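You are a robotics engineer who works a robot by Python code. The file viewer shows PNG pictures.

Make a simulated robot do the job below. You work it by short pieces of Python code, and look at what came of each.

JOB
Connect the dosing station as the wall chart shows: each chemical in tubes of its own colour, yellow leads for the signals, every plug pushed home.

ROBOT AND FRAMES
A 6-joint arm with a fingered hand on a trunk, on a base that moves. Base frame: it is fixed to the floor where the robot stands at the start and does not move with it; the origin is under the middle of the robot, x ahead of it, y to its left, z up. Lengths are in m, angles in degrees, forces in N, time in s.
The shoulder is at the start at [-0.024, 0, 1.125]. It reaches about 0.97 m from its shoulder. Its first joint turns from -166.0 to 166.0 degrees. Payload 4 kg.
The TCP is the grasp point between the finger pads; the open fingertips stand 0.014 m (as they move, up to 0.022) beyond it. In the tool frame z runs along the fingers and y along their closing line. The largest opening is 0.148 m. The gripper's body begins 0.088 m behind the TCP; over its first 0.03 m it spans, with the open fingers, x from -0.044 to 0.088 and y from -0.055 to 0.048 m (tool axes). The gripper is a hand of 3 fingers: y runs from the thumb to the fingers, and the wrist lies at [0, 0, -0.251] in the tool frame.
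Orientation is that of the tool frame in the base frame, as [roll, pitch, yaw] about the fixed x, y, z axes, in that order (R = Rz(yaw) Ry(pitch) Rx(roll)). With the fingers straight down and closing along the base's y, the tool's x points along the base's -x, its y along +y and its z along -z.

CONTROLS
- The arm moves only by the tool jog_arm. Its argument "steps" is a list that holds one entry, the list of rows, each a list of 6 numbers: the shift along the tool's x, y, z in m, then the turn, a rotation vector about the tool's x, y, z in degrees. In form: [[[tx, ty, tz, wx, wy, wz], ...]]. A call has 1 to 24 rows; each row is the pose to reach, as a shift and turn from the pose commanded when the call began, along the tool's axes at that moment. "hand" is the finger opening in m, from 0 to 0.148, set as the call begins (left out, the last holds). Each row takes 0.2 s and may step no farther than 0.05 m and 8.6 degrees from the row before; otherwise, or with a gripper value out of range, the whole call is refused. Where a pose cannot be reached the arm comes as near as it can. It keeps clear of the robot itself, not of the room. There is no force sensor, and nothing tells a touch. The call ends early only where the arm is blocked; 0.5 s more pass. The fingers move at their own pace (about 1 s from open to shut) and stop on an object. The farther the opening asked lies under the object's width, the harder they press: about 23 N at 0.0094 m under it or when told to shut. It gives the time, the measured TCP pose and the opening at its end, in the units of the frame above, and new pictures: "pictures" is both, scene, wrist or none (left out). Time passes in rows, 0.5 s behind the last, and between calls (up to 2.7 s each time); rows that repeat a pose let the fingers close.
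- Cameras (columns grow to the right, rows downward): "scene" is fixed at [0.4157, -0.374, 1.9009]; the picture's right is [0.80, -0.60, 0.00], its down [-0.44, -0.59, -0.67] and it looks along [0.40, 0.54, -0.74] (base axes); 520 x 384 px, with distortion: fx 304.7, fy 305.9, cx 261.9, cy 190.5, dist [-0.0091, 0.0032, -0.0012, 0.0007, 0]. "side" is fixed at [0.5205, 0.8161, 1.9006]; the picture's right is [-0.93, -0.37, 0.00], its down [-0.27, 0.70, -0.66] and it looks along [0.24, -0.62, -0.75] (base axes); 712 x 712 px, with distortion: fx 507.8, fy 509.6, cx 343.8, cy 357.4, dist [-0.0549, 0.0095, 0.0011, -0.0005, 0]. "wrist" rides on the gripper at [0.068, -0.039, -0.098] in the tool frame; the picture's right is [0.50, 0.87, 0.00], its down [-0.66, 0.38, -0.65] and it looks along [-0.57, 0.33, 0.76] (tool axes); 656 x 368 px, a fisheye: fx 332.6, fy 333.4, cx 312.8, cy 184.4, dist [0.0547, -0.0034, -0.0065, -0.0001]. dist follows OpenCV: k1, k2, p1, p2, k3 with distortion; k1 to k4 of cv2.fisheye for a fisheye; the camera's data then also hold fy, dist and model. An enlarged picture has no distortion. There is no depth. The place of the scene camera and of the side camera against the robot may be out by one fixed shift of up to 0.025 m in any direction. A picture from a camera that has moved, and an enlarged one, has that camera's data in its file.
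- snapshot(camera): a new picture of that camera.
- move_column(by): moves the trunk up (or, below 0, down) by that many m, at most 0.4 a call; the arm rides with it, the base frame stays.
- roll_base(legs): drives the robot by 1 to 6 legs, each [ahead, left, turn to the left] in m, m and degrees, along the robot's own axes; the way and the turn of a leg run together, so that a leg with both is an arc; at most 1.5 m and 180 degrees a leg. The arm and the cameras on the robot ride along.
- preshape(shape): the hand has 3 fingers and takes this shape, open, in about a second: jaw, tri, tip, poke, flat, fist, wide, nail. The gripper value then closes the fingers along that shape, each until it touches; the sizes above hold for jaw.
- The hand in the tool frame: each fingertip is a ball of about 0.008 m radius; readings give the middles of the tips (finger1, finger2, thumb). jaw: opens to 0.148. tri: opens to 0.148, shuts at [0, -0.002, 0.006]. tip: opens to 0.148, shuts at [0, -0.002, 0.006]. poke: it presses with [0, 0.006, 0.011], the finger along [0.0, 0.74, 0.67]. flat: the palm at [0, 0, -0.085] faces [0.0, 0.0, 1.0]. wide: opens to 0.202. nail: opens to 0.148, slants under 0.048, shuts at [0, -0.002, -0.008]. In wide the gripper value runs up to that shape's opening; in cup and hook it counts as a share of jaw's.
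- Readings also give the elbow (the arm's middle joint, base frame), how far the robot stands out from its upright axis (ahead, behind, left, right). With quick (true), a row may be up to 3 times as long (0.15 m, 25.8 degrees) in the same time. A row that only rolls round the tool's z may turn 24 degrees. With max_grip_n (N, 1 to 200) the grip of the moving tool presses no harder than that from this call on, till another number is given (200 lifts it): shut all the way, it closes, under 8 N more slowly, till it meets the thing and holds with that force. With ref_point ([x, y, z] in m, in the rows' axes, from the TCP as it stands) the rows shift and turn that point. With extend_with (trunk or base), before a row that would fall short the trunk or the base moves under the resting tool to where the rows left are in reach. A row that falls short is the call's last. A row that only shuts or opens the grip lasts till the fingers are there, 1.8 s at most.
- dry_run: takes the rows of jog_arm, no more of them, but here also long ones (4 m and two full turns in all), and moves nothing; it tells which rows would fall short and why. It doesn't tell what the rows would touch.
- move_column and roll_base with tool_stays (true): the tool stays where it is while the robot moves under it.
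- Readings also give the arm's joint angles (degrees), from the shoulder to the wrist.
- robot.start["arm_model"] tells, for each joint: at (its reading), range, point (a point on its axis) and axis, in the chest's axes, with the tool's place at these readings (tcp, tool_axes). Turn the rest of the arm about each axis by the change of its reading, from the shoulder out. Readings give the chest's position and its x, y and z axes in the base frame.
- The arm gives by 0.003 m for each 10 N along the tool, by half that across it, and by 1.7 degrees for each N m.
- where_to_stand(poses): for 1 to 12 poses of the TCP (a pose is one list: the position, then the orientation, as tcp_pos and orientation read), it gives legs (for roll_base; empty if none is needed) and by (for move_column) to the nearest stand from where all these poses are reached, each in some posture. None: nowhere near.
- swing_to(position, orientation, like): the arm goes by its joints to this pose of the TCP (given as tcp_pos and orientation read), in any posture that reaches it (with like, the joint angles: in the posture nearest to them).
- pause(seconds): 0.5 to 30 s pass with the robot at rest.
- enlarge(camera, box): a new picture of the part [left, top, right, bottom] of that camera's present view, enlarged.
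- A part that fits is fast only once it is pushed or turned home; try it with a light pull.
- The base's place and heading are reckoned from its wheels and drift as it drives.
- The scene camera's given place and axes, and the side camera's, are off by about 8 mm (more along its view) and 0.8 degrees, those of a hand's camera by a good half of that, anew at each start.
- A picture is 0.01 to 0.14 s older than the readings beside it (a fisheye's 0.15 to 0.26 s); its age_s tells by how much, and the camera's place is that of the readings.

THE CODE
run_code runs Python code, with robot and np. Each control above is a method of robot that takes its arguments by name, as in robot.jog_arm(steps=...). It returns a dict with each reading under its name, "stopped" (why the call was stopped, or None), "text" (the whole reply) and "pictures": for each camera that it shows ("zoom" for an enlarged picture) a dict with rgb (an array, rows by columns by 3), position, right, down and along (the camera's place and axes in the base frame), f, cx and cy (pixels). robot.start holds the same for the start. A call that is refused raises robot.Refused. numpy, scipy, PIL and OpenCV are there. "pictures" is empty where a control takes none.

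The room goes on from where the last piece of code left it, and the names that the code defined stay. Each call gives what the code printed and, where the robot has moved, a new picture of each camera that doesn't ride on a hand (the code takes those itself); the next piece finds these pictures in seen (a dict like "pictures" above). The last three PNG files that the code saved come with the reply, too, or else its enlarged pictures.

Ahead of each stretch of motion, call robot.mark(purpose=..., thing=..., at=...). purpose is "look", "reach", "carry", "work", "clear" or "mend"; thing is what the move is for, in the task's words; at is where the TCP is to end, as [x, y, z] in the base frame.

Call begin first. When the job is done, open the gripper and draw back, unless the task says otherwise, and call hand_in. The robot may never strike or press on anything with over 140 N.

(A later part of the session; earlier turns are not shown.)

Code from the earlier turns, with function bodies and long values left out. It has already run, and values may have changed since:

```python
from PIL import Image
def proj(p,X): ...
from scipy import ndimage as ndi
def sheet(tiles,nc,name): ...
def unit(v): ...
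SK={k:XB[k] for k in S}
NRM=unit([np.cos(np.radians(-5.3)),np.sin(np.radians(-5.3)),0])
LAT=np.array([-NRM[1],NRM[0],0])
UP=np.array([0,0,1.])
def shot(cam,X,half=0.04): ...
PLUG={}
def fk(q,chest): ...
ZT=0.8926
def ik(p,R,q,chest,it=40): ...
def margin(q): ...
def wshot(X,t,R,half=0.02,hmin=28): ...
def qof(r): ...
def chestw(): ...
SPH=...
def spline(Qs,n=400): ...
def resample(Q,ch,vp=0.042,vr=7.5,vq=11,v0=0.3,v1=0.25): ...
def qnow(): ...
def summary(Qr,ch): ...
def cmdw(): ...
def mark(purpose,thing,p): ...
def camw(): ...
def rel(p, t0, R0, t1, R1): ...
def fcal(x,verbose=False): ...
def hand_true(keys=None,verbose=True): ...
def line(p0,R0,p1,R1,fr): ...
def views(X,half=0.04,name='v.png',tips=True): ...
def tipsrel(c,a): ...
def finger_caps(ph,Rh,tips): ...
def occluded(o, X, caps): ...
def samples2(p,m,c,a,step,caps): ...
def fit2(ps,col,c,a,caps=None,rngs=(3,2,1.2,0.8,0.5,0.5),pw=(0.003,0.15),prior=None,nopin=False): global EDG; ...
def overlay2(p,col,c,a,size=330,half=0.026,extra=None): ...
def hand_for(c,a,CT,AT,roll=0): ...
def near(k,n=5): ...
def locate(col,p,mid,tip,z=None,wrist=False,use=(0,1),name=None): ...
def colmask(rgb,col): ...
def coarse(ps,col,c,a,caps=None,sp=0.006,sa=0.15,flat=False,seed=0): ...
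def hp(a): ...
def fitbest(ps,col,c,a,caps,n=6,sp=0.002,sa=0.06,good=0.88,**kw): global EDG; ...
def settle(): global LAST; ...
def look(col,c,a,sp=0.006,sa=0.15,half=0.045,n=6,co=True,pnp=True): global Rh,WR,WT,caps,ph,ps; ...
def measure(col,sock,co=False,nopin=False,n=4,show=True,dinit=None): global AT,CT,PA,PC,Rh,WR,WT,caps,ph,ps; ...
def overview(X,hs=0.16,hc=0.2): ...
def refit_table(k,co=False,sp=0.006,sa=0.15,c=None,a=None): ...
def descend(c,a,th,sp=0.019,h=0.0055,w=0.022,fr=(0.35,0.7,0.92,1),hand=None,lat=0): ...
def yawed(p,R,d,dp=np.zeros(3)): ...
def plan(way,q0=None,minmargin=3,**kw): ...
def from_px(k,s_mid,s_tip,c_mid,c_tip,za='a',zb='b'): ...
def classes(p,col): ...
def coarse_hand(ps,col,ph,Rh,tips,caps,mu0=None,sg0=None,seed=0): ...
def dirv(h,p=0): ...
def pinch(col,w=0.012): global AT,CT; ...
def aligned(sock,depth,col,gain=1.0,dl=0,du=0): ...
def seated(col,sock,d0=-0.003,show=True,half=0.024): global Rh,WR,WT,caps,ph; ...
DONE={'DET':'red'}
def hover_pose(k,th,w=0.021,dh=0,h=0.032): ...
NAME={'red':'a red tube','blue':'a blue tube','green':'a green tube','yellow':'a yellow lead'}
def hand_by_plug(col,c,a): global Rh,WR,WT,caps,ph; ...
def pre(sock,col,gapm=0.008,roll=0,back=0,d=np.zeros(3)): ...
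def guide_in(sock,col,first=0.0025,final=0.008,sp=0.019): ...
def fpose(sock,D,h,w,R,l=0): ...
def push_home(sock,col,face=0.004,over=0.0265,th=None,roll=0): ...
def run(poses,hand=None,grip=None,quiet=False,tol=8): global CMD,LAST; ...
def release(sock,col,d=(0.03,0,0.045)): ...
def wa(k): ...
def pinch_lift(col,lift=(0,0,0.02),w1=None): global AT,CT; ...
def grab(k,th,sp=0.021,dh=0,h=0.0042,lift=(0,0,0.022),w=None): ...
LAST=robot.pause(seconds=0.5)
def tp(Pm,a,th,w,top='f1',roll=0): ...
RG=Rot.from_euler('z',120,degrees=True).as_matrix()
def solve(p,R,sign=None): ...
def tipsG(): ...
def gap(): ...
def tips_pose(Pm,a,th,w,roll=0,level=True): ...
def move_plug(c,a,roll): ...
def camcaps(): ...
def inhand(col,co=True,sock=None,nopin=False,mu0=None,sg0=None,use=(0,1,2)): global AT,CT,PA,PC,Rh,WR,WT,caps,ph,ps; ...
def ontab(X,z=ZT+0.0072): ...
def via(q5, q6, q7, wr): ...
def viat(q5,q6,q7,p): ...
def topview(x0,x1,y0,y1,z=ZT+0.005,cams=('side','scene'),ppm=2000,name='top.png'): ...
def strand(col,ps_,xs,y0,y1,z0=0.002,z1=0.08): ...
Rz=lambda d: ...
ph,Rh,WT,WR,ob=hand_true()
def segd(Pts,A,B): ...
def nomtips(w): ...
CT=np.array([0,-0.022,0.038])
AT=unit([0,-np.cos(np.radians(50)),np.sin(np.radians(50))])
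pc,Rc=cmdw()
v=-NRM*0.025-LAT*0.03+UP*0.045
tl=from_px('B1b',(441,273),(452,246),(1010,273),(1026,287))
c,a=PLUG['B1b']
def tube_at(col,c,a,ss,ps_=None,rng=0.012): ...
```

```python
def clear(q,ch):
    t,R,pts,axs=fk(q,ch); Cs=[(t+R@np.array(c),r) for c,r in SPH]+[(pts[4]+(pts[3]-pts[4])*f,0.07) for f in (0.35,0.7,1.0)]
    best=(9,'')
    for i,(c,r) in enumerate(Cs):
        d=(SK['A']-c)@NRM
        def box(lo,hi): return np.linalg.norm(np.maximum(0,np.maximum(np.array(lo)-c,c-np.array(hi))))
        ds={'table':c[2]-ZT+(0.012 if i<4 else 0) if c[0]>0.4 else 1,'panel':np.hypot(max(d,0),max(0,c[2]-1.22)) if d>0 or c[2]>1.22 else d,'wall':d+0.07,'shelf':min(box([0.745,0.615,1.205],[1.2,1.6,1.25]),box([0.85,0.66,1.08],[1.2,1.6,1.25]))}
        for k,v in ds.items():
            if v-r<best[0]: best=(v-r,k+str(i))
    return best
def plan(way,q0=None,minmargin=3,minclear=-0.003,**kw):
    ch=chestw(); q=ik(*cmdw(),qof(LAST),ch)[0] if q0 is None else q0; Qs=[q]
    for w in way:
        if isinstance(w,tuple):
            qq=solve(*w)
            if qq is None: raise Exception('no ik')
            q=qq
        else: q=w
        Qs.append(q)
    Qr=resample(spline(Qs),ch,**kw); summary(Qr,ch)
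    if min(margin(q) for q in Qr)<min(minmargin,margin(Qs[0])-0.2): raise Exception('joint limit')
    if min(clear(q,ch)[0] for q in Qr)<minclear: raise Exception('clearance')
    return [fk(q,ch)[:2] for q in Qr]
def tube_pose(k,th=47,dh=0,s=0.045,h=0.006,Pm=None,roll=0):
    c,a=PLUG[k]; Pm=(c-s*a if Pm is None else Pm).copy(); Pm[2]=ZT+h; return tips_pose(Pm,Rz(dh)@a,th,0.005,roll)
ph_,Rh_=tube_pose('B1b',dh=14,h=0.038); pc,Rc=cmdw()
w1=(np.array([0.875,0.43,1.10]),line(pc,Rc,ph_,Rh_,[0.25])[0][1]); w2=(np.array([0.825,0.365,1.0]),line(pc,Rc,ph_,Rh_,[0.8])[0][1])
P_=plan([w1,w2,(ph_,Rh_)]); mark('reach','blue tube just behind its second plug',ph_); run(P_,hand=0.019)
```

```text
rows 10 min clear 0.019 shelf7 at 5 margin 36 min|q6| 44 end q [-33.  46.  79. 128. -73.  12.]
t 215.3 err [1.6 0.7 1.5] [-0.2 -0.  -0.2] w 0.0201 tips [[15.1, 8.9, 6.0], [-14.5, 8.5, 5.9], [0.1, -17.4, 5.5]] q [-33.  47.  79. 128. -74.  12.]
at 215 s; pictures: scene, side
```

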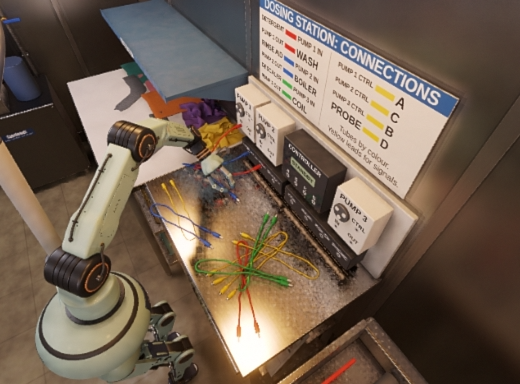

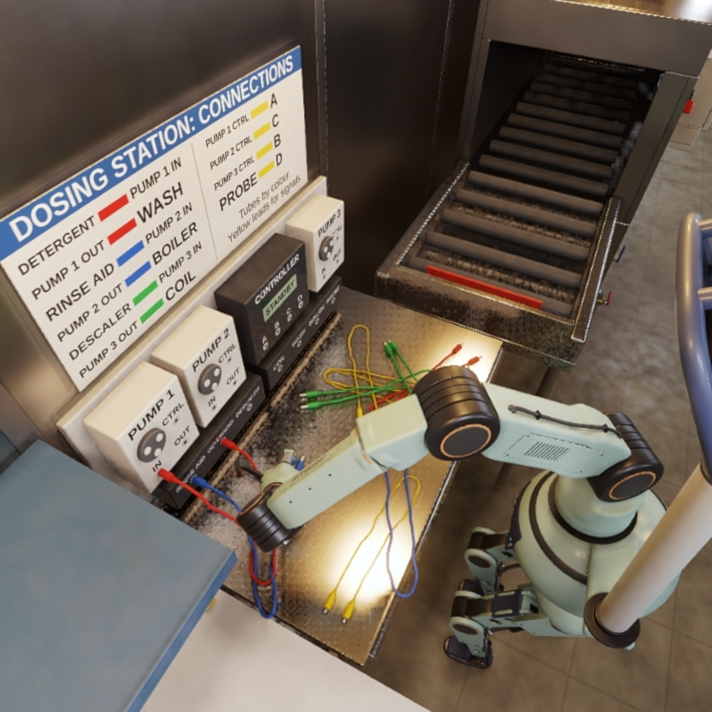

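```python
c,a=look('blue',*PLUG['B1b'],co=False); PLUG['B1b']=(c,a); print('true-cmd',((ph-cmdw()[0])*1000).round(1)); overview(c-0.05*a,0.15,0.15)
T=tube_at('blue',c,a,[0.035,0.045,0.055,0.07],[wshot(c-0.05*a,WT,WR,half=0.06),shot('scene',c-0.05*a,0.06)])
```

```text
plug [0.8241 0.3226 0.8986] heading -86.2 pitch 0.4 [(126, 0.83), (114, 0.68), (80, 0.91)] socks []
f1 over table 56.1 along -29.7 lat 4.7 up 50.3 dist 50.5
f2 over table 37.2 along -43.5 lat -13.6 up 31.5 dist 34.3
th over table 37.2 along -51.1 lat 15.1 up 31.6 dist 35.0
true-cmd [1.6 0.7 1.5]
at 215 s; pictures: fit.png, v.png
```

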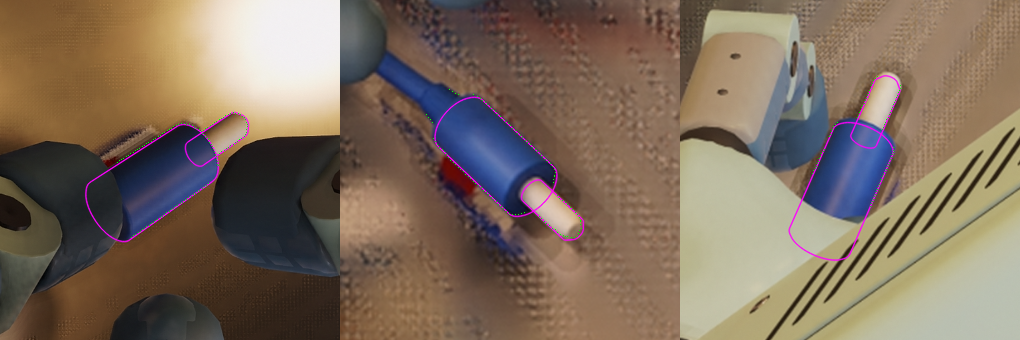

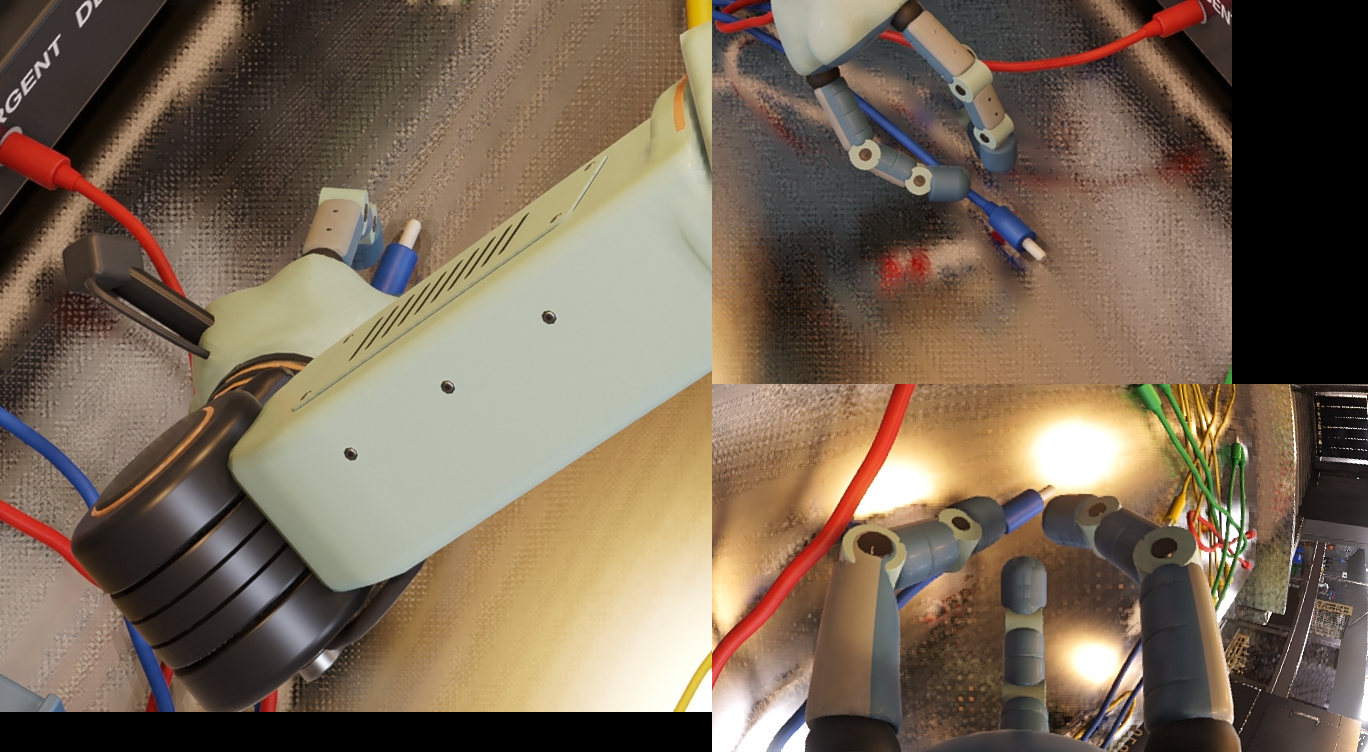

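```python
def tube_grab(k,th=47,dh=0,s=0.045,h=0.007,Pm=None,w=0.002,grip=10,roll=0):
    global CT,AT
    c,a=PLUG[k]; pc,Rc=cmdw(); p1,R1=tube_pose(k,th,dh,s,h,Pm,roll); p1=p1-(ph-pc)
    run([(pc+(p1-pc)*np.array([fx,fx,fz]),line(pc,Rc,p1,R1,[fx])[0][1]) for fx,fz in ((0.6,0.3),(0.95,0.65),(1,0.9),(1,1))])
    run([cmdw()]*3,hand=w,grip=grip)
    AT=(R1@RG).T@a; CT=np.array([0,0.005,0.006])+s*AT
def inh(col,sock=None,nopin=False,sg=(0.004,0.003,0.002,10,10),**kw):
    TG=tipsG(); Pm=(TG[0]+TG[1])/2; u=unit(np.cross(AT,[-1.,0,0])); u*=np.sign(-u[1])
    inhand(col,sock=sock,nopin=nopin,mu0=[(CT-Pm)@AT,float(np.clip((Pm-CT)@u,-0.004,0.004)),0,np.degrees(np.arctan2(AT[2],-AT[1])),np.degrees(np.arcsin(AT[0]))],sg0=sg,**kw)
c=c+[0,0,0.0012]; PLUG['B1b']=(c,a); ph=ph+[0,0,0.001]
tube_grab('B1b',dh=12)
```

```text
t 216.6 err [1.3 1.9 4.9] [-0.2 -0.4  0. ] w 0.0191 tips [[15.1, 8.9, 6.0], [-13.0, 9.8, 4.5], [-0.2, -13.5, 4.3]] q [-32.  50.  77. 128. -73.  15.]
t 217.7 err [0.3 2.7 4.1] [-0.3 -0.4  0.1] w 0.0011 tips [[8.1, 4.4, 7.7], [-7.5, 6.5, 6.7], [0.6, -7.6, 6.0]] q [-32.  50.  77. 128. -73.  15.]
at 218 s; pictures: scene, side
```

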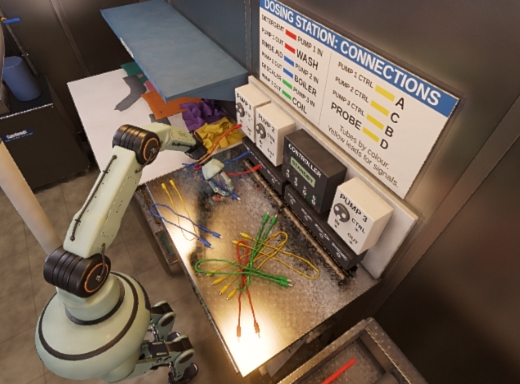

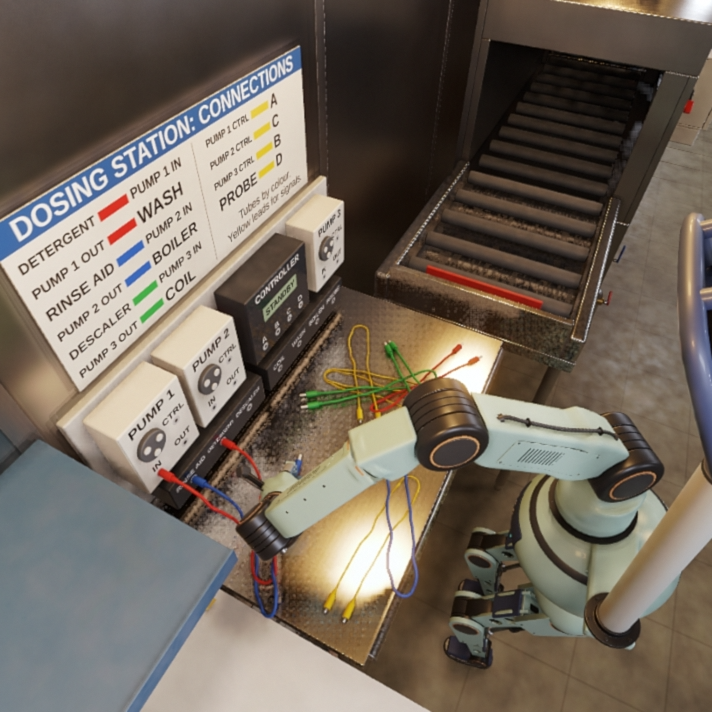

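```python
inh('blue'); ps=views(ph+Rh@np.array([0,0,0.006]),0.035)
```

```text
t 217.7 w 0.0011 gap 16.3 tilt 45.2 side 5.8 | (along,left,up) R,L,top [[-45.5, -9.7, 3.3], [-47.7, 6.5, 3.8], [-37.0, 0.9, 11.4]] [(114, 0.77), (111, 0.83), (108, 0.95)] socks 0 [0.829  0.3218 0.9006] heading -79.9 pitch 2.2
at 218 s; pictures: fit.png, v.png
```

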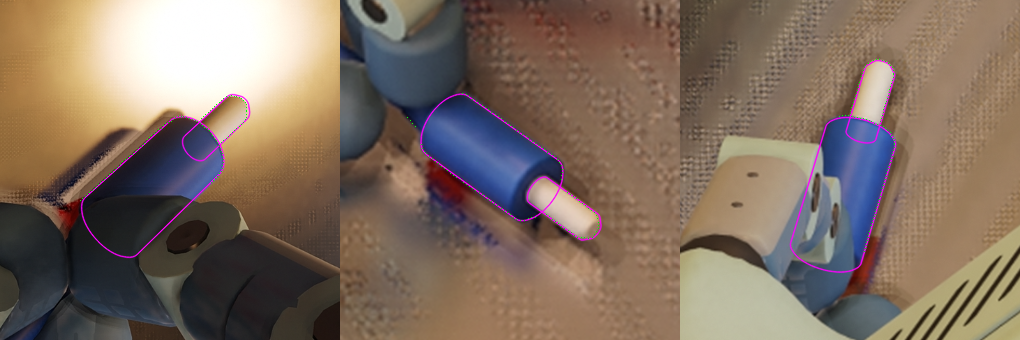

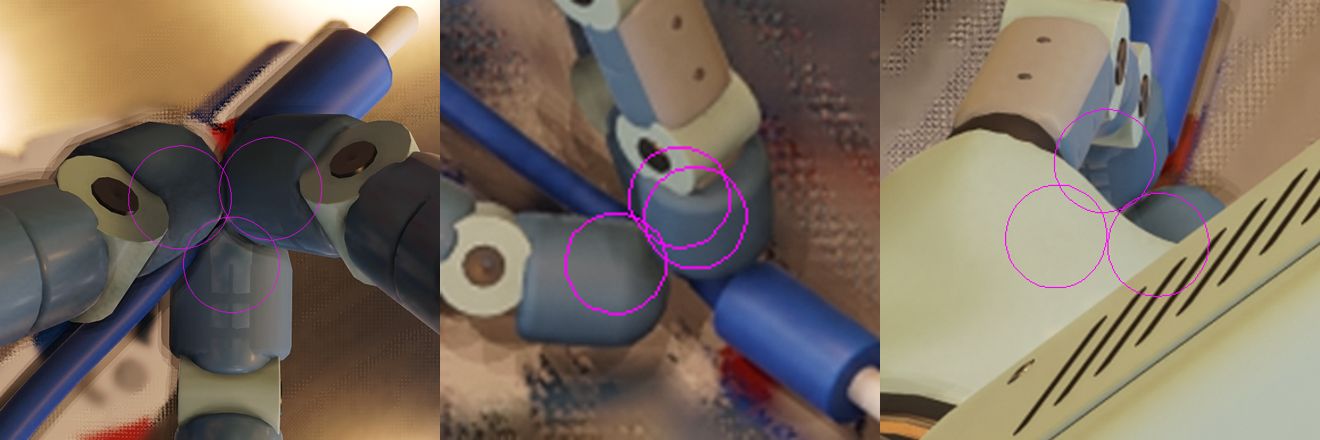

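```python
pc,Rc=cmdw(); v=np.array([0.004,0.0,0.034]); mark('carry','second plug of the blue tube, to PUMP 2 IN',pc+v)
run([(pc+v*f,Rc) for f in (0.2,0.5,0.8,1)])
```

```text
t 219.0 err [0.4 3.2 0.4] [-0.2 -0.2  0.1] w 0.0006 tips [[4.6, 1.6, 4.2], [-7.5, 6.5, 6.7], [0.6, -7.6, 6.0]] q [-32.  48.  76. 129. -75.  12.]
at 219 s; pictures: scene, side
```

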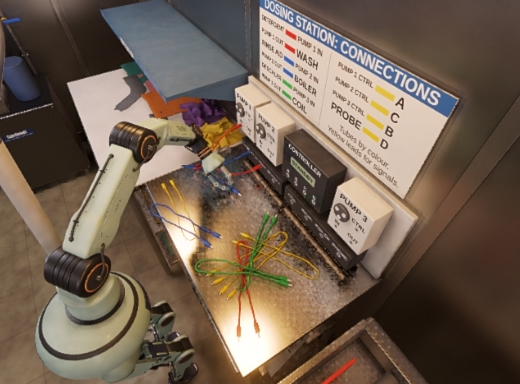

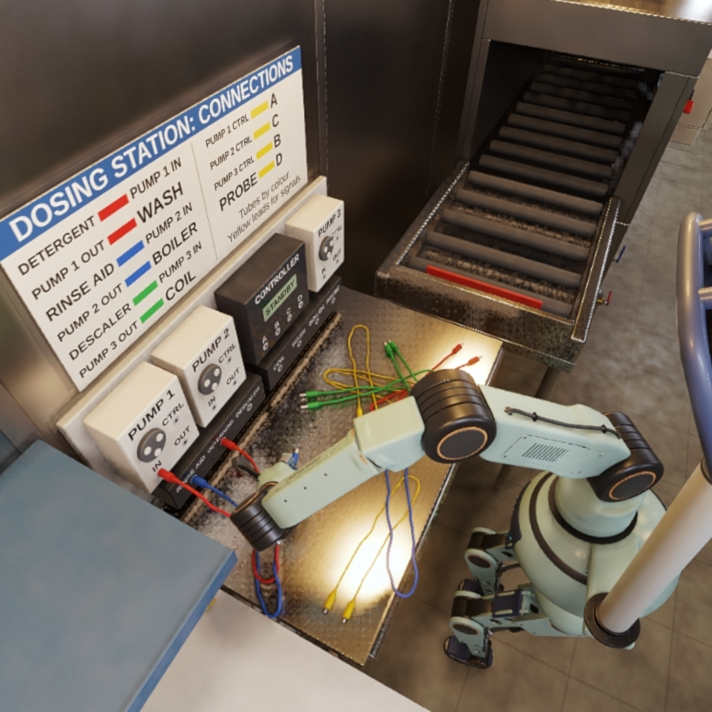

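```python
inh('blue'); ps=views(ph+Rh@np.array([0,0,0.006]),0.05)
```

```text
t 219.0 w 0.0006 gap 16.3 tilt 55.5 side 3.8 | (along,left,up) R,L,top [[-47.2, -9.9, 2.1], [-48.9, 6.2, 2.5], [-45.4, 0.5, 10.2]] [(78, 0.65), (130, 0.9), (84, 0.8)] socks 0 [0.8349 0.3222 0.9233] heading -78.0 pitch -8.3
at 219 s; pictures: fit.png, v.png
```

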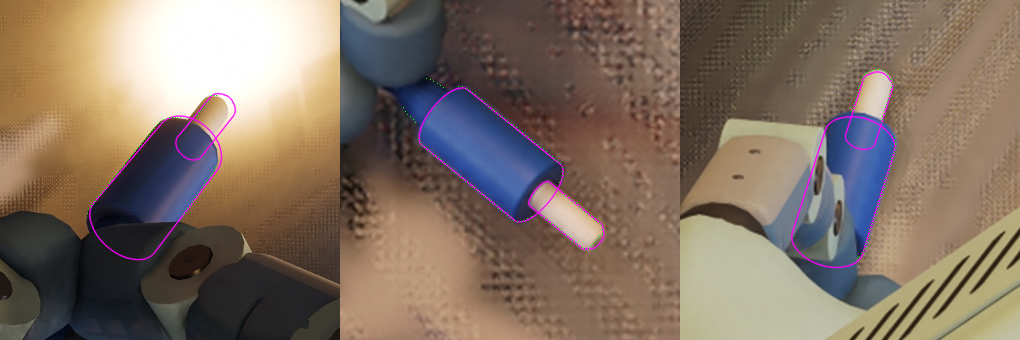

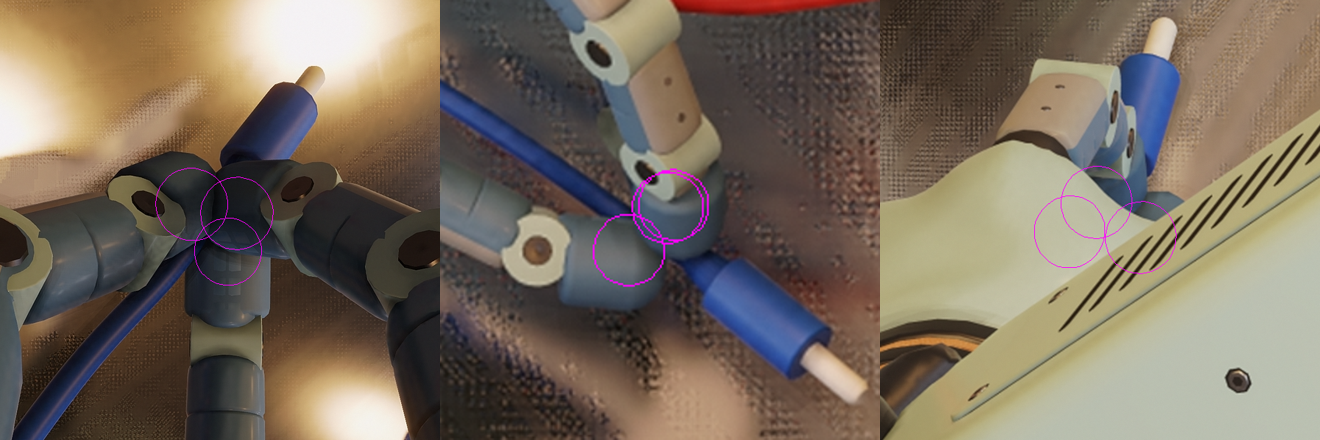

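```python
w1=move_plug(np.array([0.875,0.315,0.965]),dirv(-55,-4),0); w2=move_plug(np.array([0.915,0.33,1.01]),dirv(-30,0),0)
P_=plan([w1,w2],vp=0.026,vr=6); run(P_)
```

```text
rows 10 min clear 0.041 shelf7 at 0 margin 37 min|q6| 44 end q [-28.  27. 108.  86. -44.  11.]
t 221.5 err [ 1.3  2.2 -0.2] [-0.  -0.3  0.2] w 0.0005 tips [[4.6, 1.6, 4.2], [-7.5, 6.5, 6.7], [0.6, -7.6, 6.0]] q [-28.  27. 108.  85. -44.  11.]
at 221 s; pictures: scene, side
```

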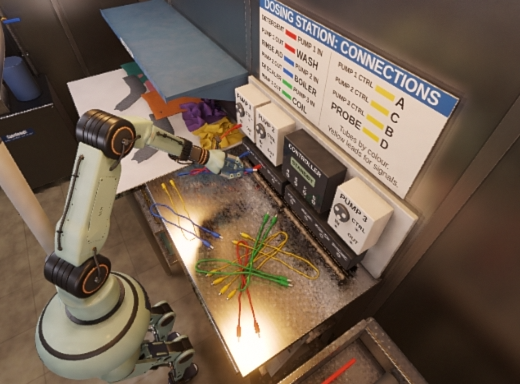

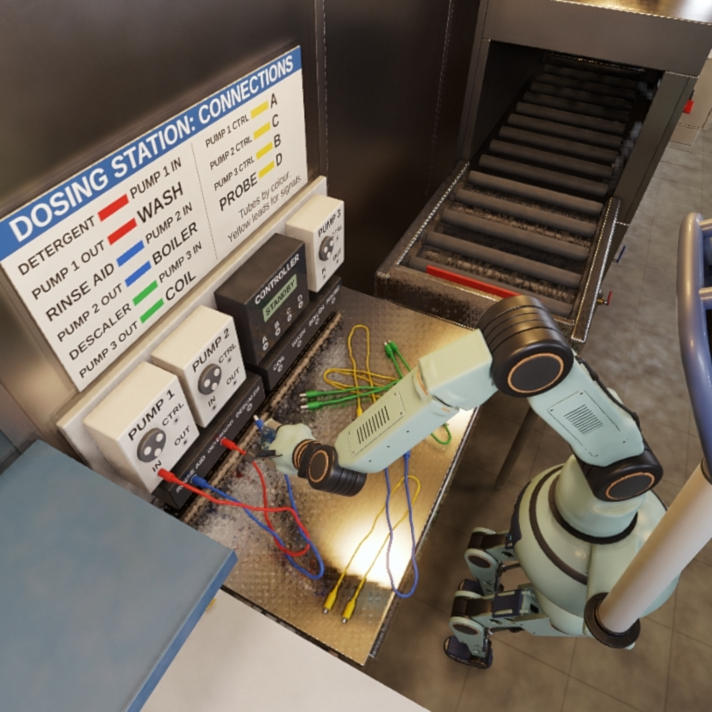

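```python
inh('blue'); overview(np.array([0.84,0.44,0.97]),0.24,0.24)
```

```text
t 221.5 w 0.0005 gap 16.3 tilt 54.2 side 7.8 | (along,left,up) R,L,top [[-45.7, -10.0, 2.3], [-48.4, 6.0, 2.6], [-44.4, 0.5, 10.2]] [(101, 0.68), (143, 0.56), (105, 0.78)] socks 10 [0.913  0.3244 1.0106] heading -34.5 pitch 1.6
at 221 s; pictures: fit.png, v.png
```

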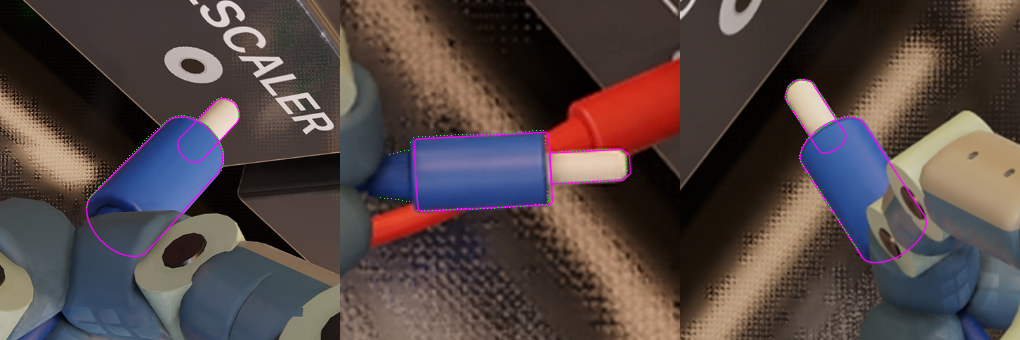

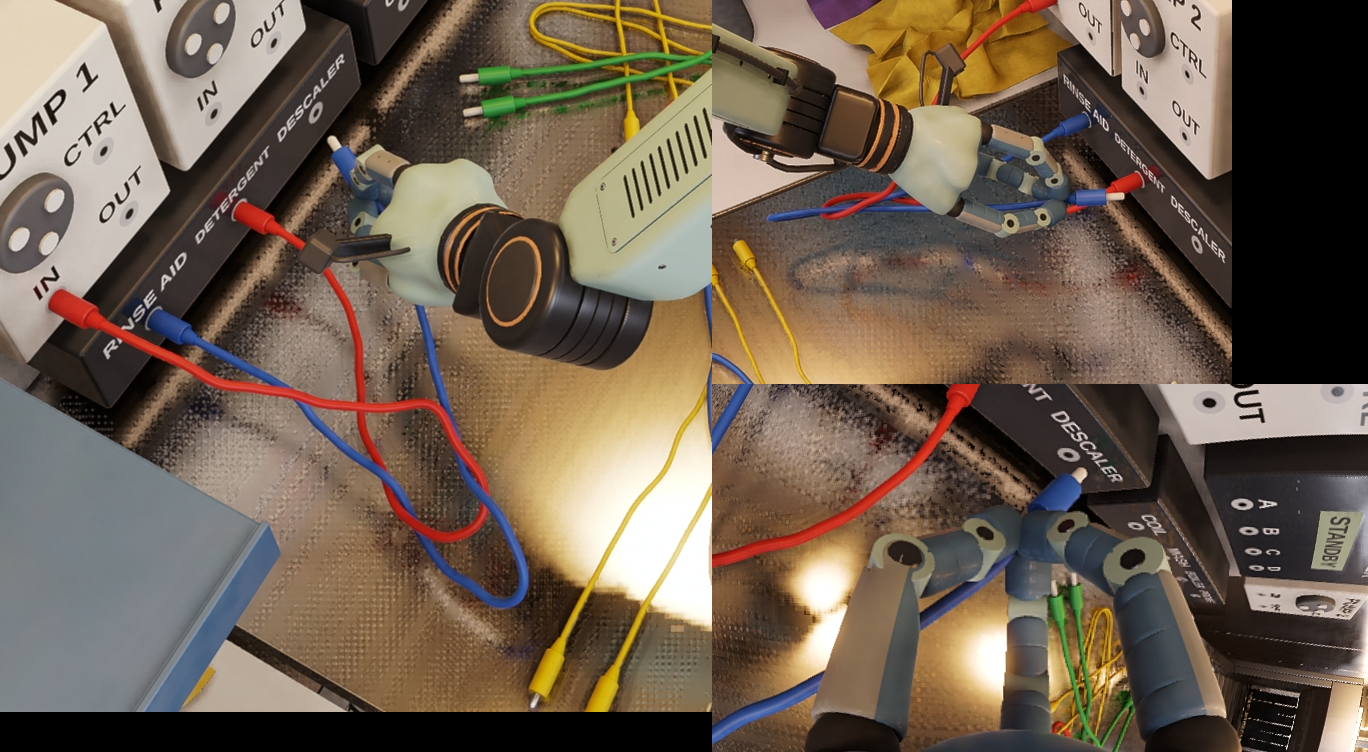

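```python
w3=move_plug(np.array([0.938,0.352,1.055]),dirv(-15,0),0); w4=pre('P2IN','blue',gapm=0.010)
P_=plan([w3,w4],vp=0.026,vr=6); mark('carry','second plug of the blue tube, to PUMP 2 IN',w4[0]); run(P_)
```

```text
rows 7 min clear 0.07 panel0 at 6 margin 38 min|q6| 15 end q [-18.  18. 109.  63. -15.   5.]
t 223.3 err [-0.1  0.4 -0.5] [-0.2  0.1  0.2] w 0.0005 tips [[2.6, 2.4, 4.0], [-7.5, 6.5, 6.7], [0.6, -7.6, 6.0]] q [-18.  18. 109.  62. -16.   6.]
at 223 s; pictures: scene, side
```

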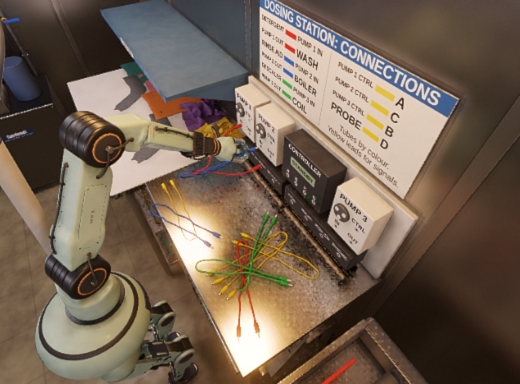

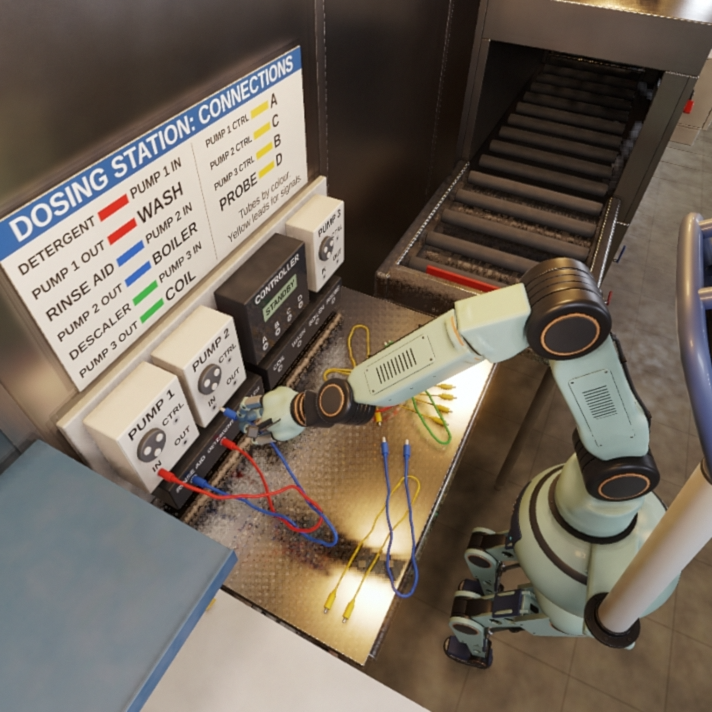

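```python
inh('blue',sock='P2IN')
```

```text
t 223.3 w 0.0005 gap 16.3 tilt 50.9 side 9.7 | (along,left,up) R,L,top [[-45.7, -10.7, 2.1], [-49.0, 5.2, 2.6], [-45.1, -1.9, 9.0]] [(95, 0.68), (135, 0.72), (156, 0.76)] socks 6 [0.9542 0.3636 1.0749] heading -7.5 pitch 3.0
  tip (depth,left,up) [-10.87  -2.46   3.29] face [-26.75  -1.84   2.45] yaw -2.2 pitch 3.0 hand-cmd [-0.3 -0.3 -0.4]
at 223 s; pictures: fit.png
```

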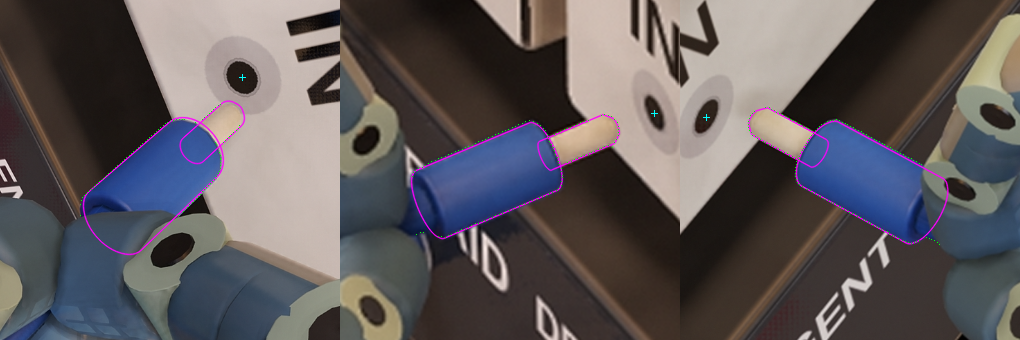

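```python
way=[aligned('P2IN',d,'blue',du=du) for d,du in ((-0.008,0),(-0.005,0),(-0.003,0),(-0.0005,0),(0.003,0),(0.007,-0.0004),(0.012,-0.0012))]
mark('work','plug of the blue tube into PUMP 2 IN',way[-1][0]); run(way)
```

```text
t 225.1 err [-1.6  1.7  0.5] [-0.2 -0.1 -0.3] w 0.0 tips [[2.6, 2.4, 4.0], [-7.5, 6.5, 6.7], [0.6, -7.6, 6.0]] q [-16.  20. 103.  84. -10. -18.]
at 225 s; pictures: scene, side
```

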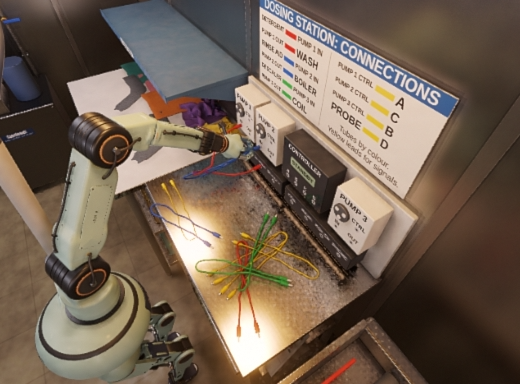

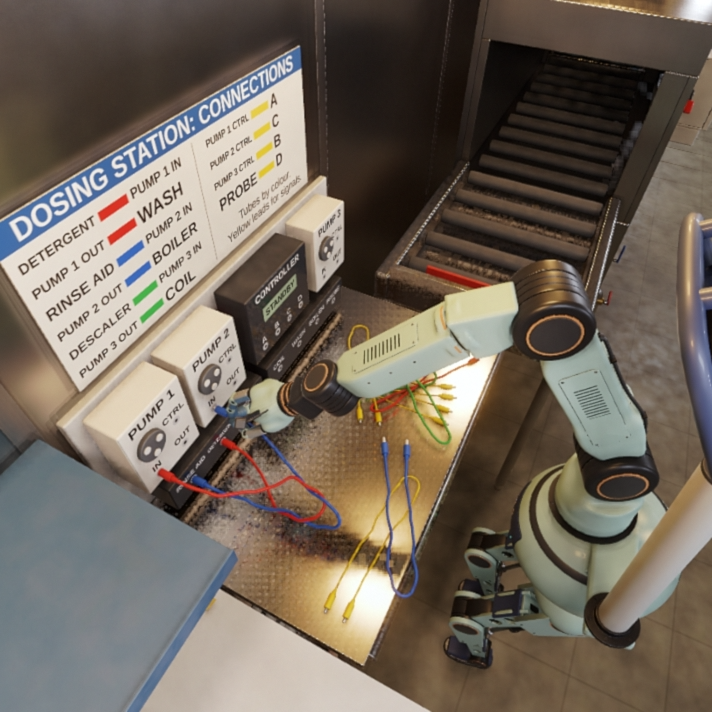

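```python
inh('blue',sock='P2IN',nopin=True)
```

```text
t 225.1 w 0.0 gap 16.3 tilt 51.1 side 10.5 | (along,left,up) R,L,top [[-44.4, -10.3, 2.6], [-47.9, 5.6, 3.0], [-43.9, -1.5, 9.5]] [(88, 0.5), (91, 0.71), (97, 0.65)] socks 4 [0.9752 0.3636 1.0721] heading -6.0 pitch 0.1
  tip (depth,left,up) [10.08 -0.04 -0.35] face [-5.84  0.14 -0.37] yaw -0.7 pitch 0.1 hand-cmd [-1.1  0.7  0.8]
at 225 s; pictures: fit.png
```

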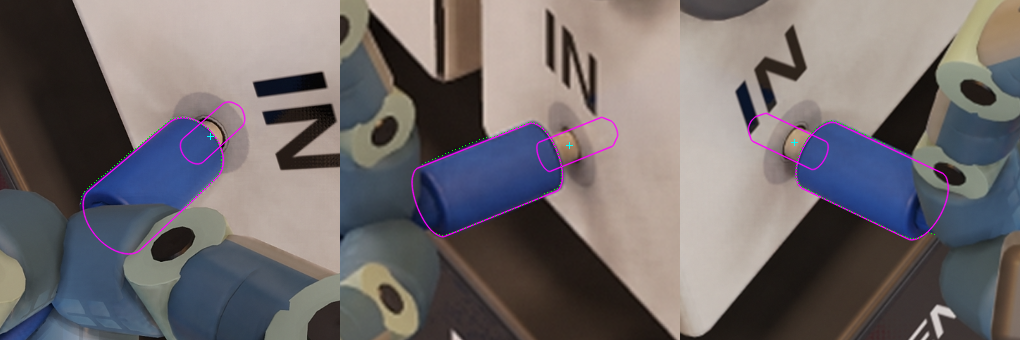

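```python
pc,Rc=cmdw()
run([(pc+NRM*d+UP*(-0.25*d),Rc) for d in (0.002,0.005,0.009,0.012,0.014)])
```

```text
t 226.7 err [-8.2  1.9  2.9] [-0.2 -0.  -0.1] w 0.0014 tips [[-0.1, 0.0, 0.8], [-10.2, 2.4, 5.9], [0.4, -9.6, 6.3]] q [-16.  22. 101.  88.  -9. -23.]
!! large error [-8.2177  1.8598  2.8641]
at 227 s; pictures: scene, side
```

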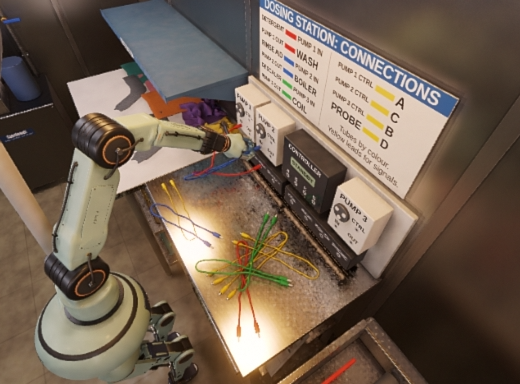

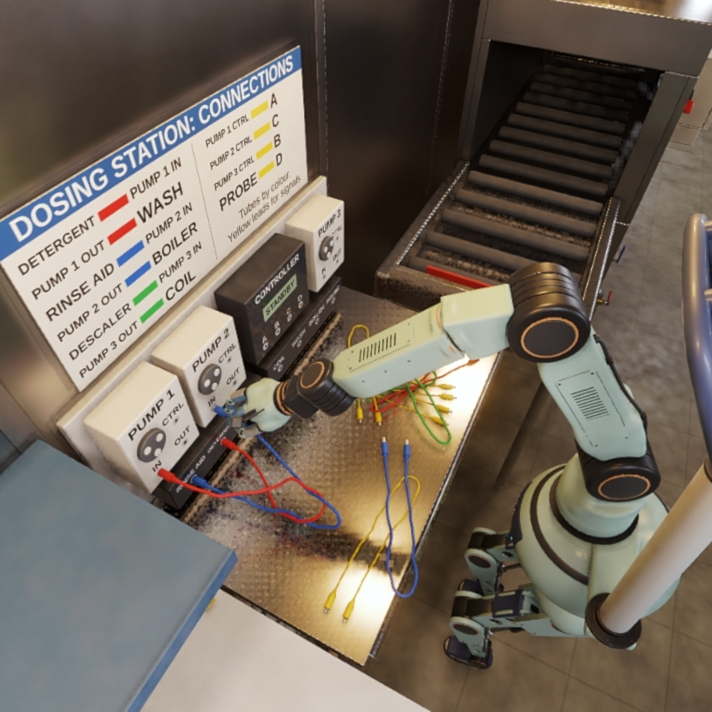

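```python
inh('blue',sock='P2IN',nopin=True,sg=(0.005,0.003,0.002,5,5))
```

```text
t 226.7 w 0.0014 gap 16.0 tilt 46.0 side 11.6 | (along,left,up) R,L,top [[-42.5, -9.2, 2.0], [-43.2, 6.7, 4.0], [-42.4, -1.9, 10.9]] [(83, 0.72), (89, 0.65), (90, 0.66)] socks 3 [0.9768 0.3635 1.0717] heading -7.1 pitch 4.9
  tip (depth,left,up) [11.68 -0.36  0.56] face [-4.17  0.15 -0.81] yaw -1.8 pitch 4.9 hand-cmd [-7.9  1.1  2.4]
at 227 s; pictures: fit.png
```

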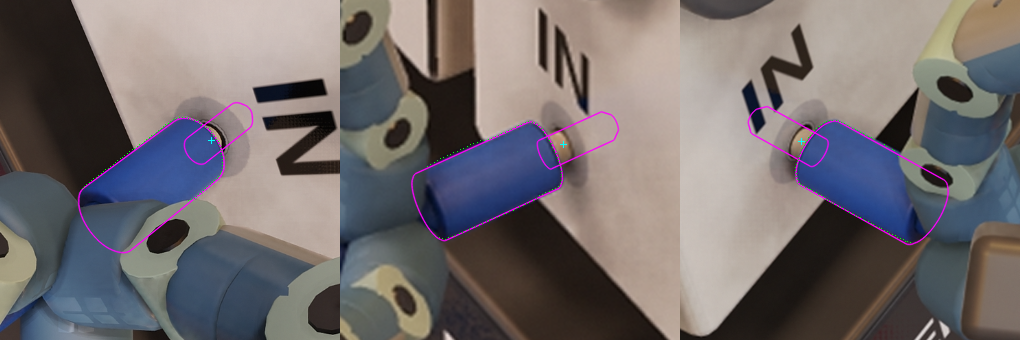

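```python
pc,Rc=cmdw()
run([(pc+NRM*d+UP*u-LAT*l,Rc) for d,u,l in ((-0.0005,0.002,0.0004),(0,0.0038,0.0008),(0.0015,0.0042,0.001),(0.003,0.0042,0.001))],tol=12)
```

```text
t 227.7 err [-5.4  2.3 -1. ] [-0.1  0.1 -0. ] w 0.0011 tips [[-0.3, 0.0, 0.9], [-10.2, 2.4, 5.9], [0.4, -9.6, 6.3]] q [-15.  22. 100.  93.  -9. -28.]
at 228 s; pictures: scene, side
```

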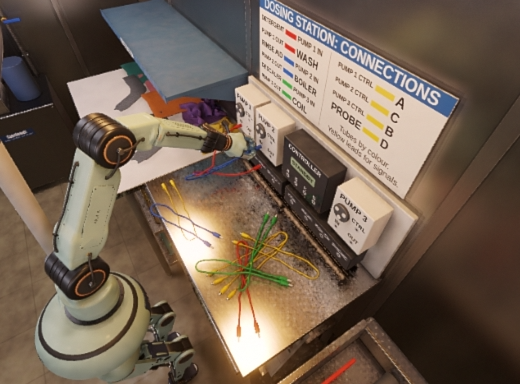

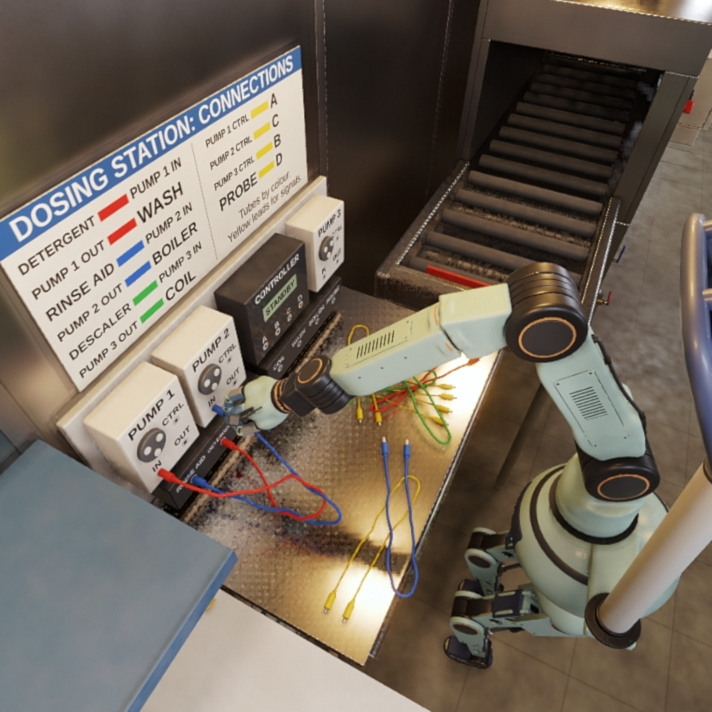

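```python
inh('blue',sock='P2IN',nopin=True,sg=(0.005,0.003,0.002,5,5))
```

```text
t 227.7 w 0.0011 gap 16.0 tilt 48.5 side 10.7 | (along,left,up) R,L,top [[-42.2, -9.2, 1.5], [-42.7, 6.6, 3.6], [-42.4, -2.1, 10.4]] [(83, 0.48), (86, 0.73), (91, 0.52)] socks 3 [0.9815 0.3631 1.072 ] heading -6.2 pitch 2.4
  tip (depth,left,up) [16.37 -0.01  0.17] face [ 0.46  0.24 -0.51] yaw -0.9 pitch 2.4 hand-cmd [-5.8  1.4  0. ]
at 228 s; pictures: fit.png
```

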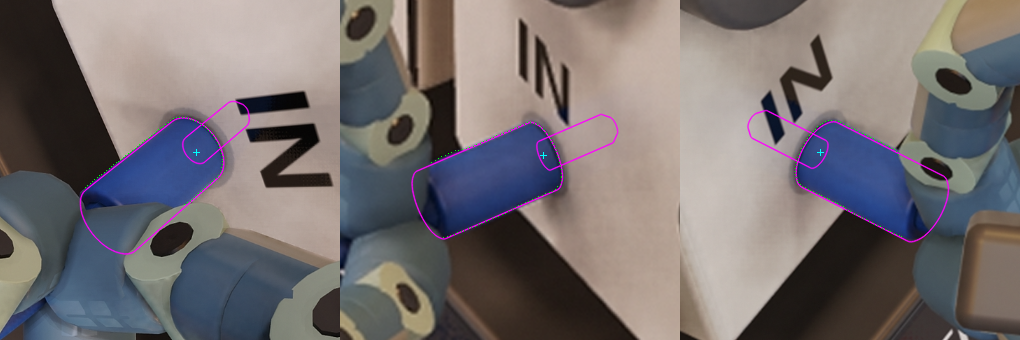

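```python
def pull_release(sock,col,back=0.0095,d=(0.025,0,0.045),w=0.024):
    pc,Rc=cmdw(); mark('work','light pull on the plug in '+sock,pc-NRM*back)
    run([(pc-NRM*back*f,Rc) for f in (0.45,0.85,1)])
    pc,Rc=cmdw(); u=-(Rc@RG)[:,1]; u=unit(u-NRM*(u@NRM)); v=-NRM*d[0]+LAT*d[1]+UP*d[2]; mark('clear','plug of '+NAME[col]+' in '+sock,pc+v)
    run([(pc+x,Rc) for x in (u*0.0003,u*0.004,u*0.018-NRM*0.005,(v*0.75+u*0.035-NRM*0.015)/2,v)],hand=w)
pull_release('P2IN','blue',d=(0.025,-0.015,0.042))
```

```text
t 228.7 err [0.7 0.3 0.2] [-0.2 -0.2 -0.2] w 0.0001 tips [[0.4, 0.6, 1.5], [-10.0, 2.5, 7.1], [0.3, -9.4, 7.0]] q [-16.  21. 101.  88. -10. -22.]
t 230.8 err [0.2 2.8 1.4] [-0.1 -0.2 -0.1] w 0.0247 tips [[16.8, 10.1, 6.7], [-17.2, 9.9, 5.9], [0.0, -19.5, 6.0]] q [-15.  14. 105. 109. -10. -44.]
at 231 s; pictures: scene, side
```

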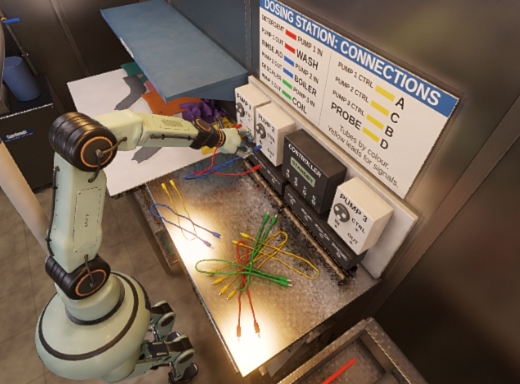

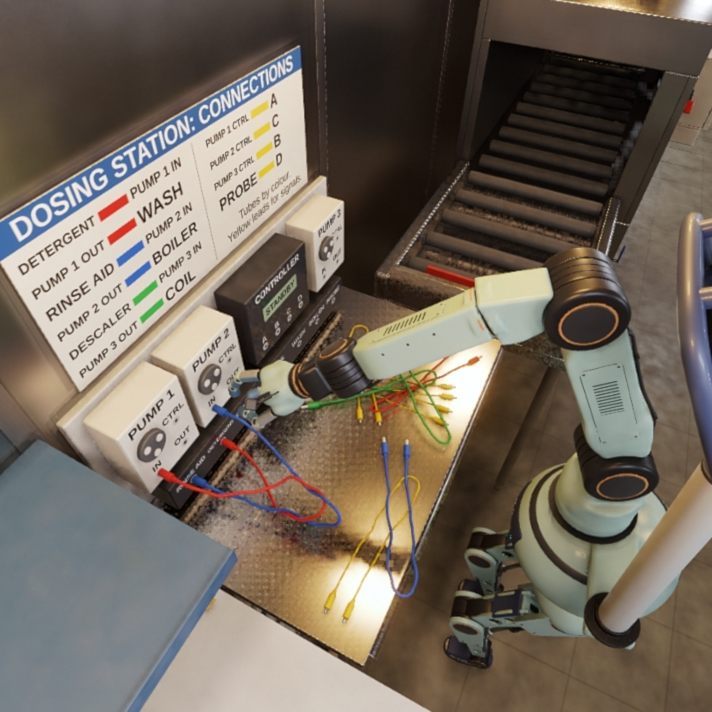

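```python
seated('blue','P2IN',0); DONE['P2IN']='B1b'; topview(0.46,0.98,-0.24,0.26,ppm=1400)
```

```text
P2IN face [ 0.46  0.02 -0.15] yaw -0.2 pitch 1.8 [(134, 0.64), (108, 0.64), (135, 0.64)]
at 231 s; pictures: seat.png, top.png
```

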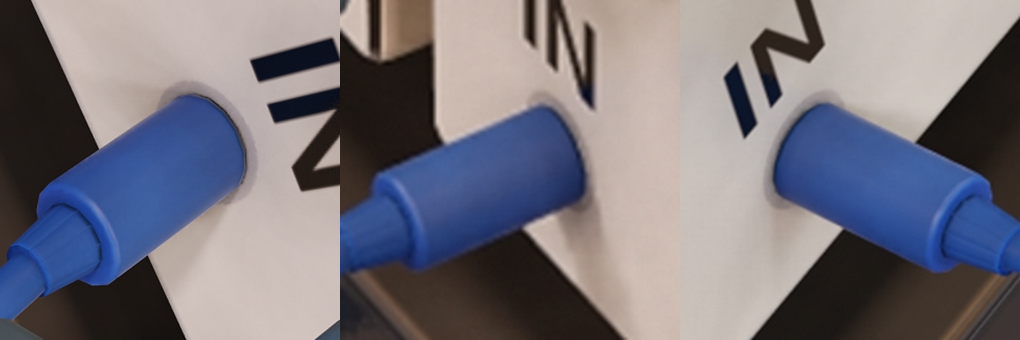

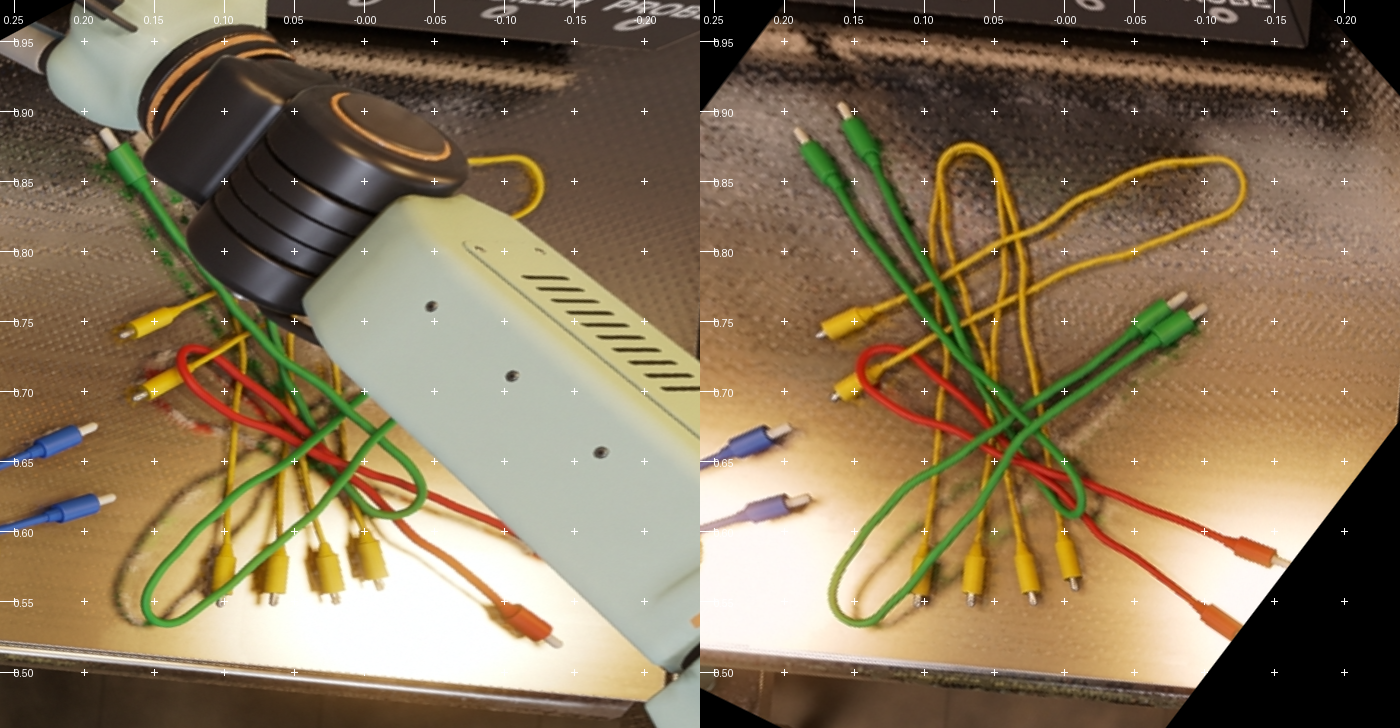

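```python
X=np.array([0.68,0.04,ZT+0.015]); p1=shot('scene',X,0.075); p2=shot('side',X,0.085)
im=Image.new('RGB',(1500,712)); im.paste(Image.fromarray(p1['rgb']).resize((788,582),Image.BICUBIC),(0,0)); im.paste(Image.fromarray(p2['rgb']),(788,0)); im.save('v.png')
topview(0.58,0.80,-0.06,0.16,z=ZT+0.018,ppm=3200)
```

```text
at 231 s; pictures: v.png, top.png
```

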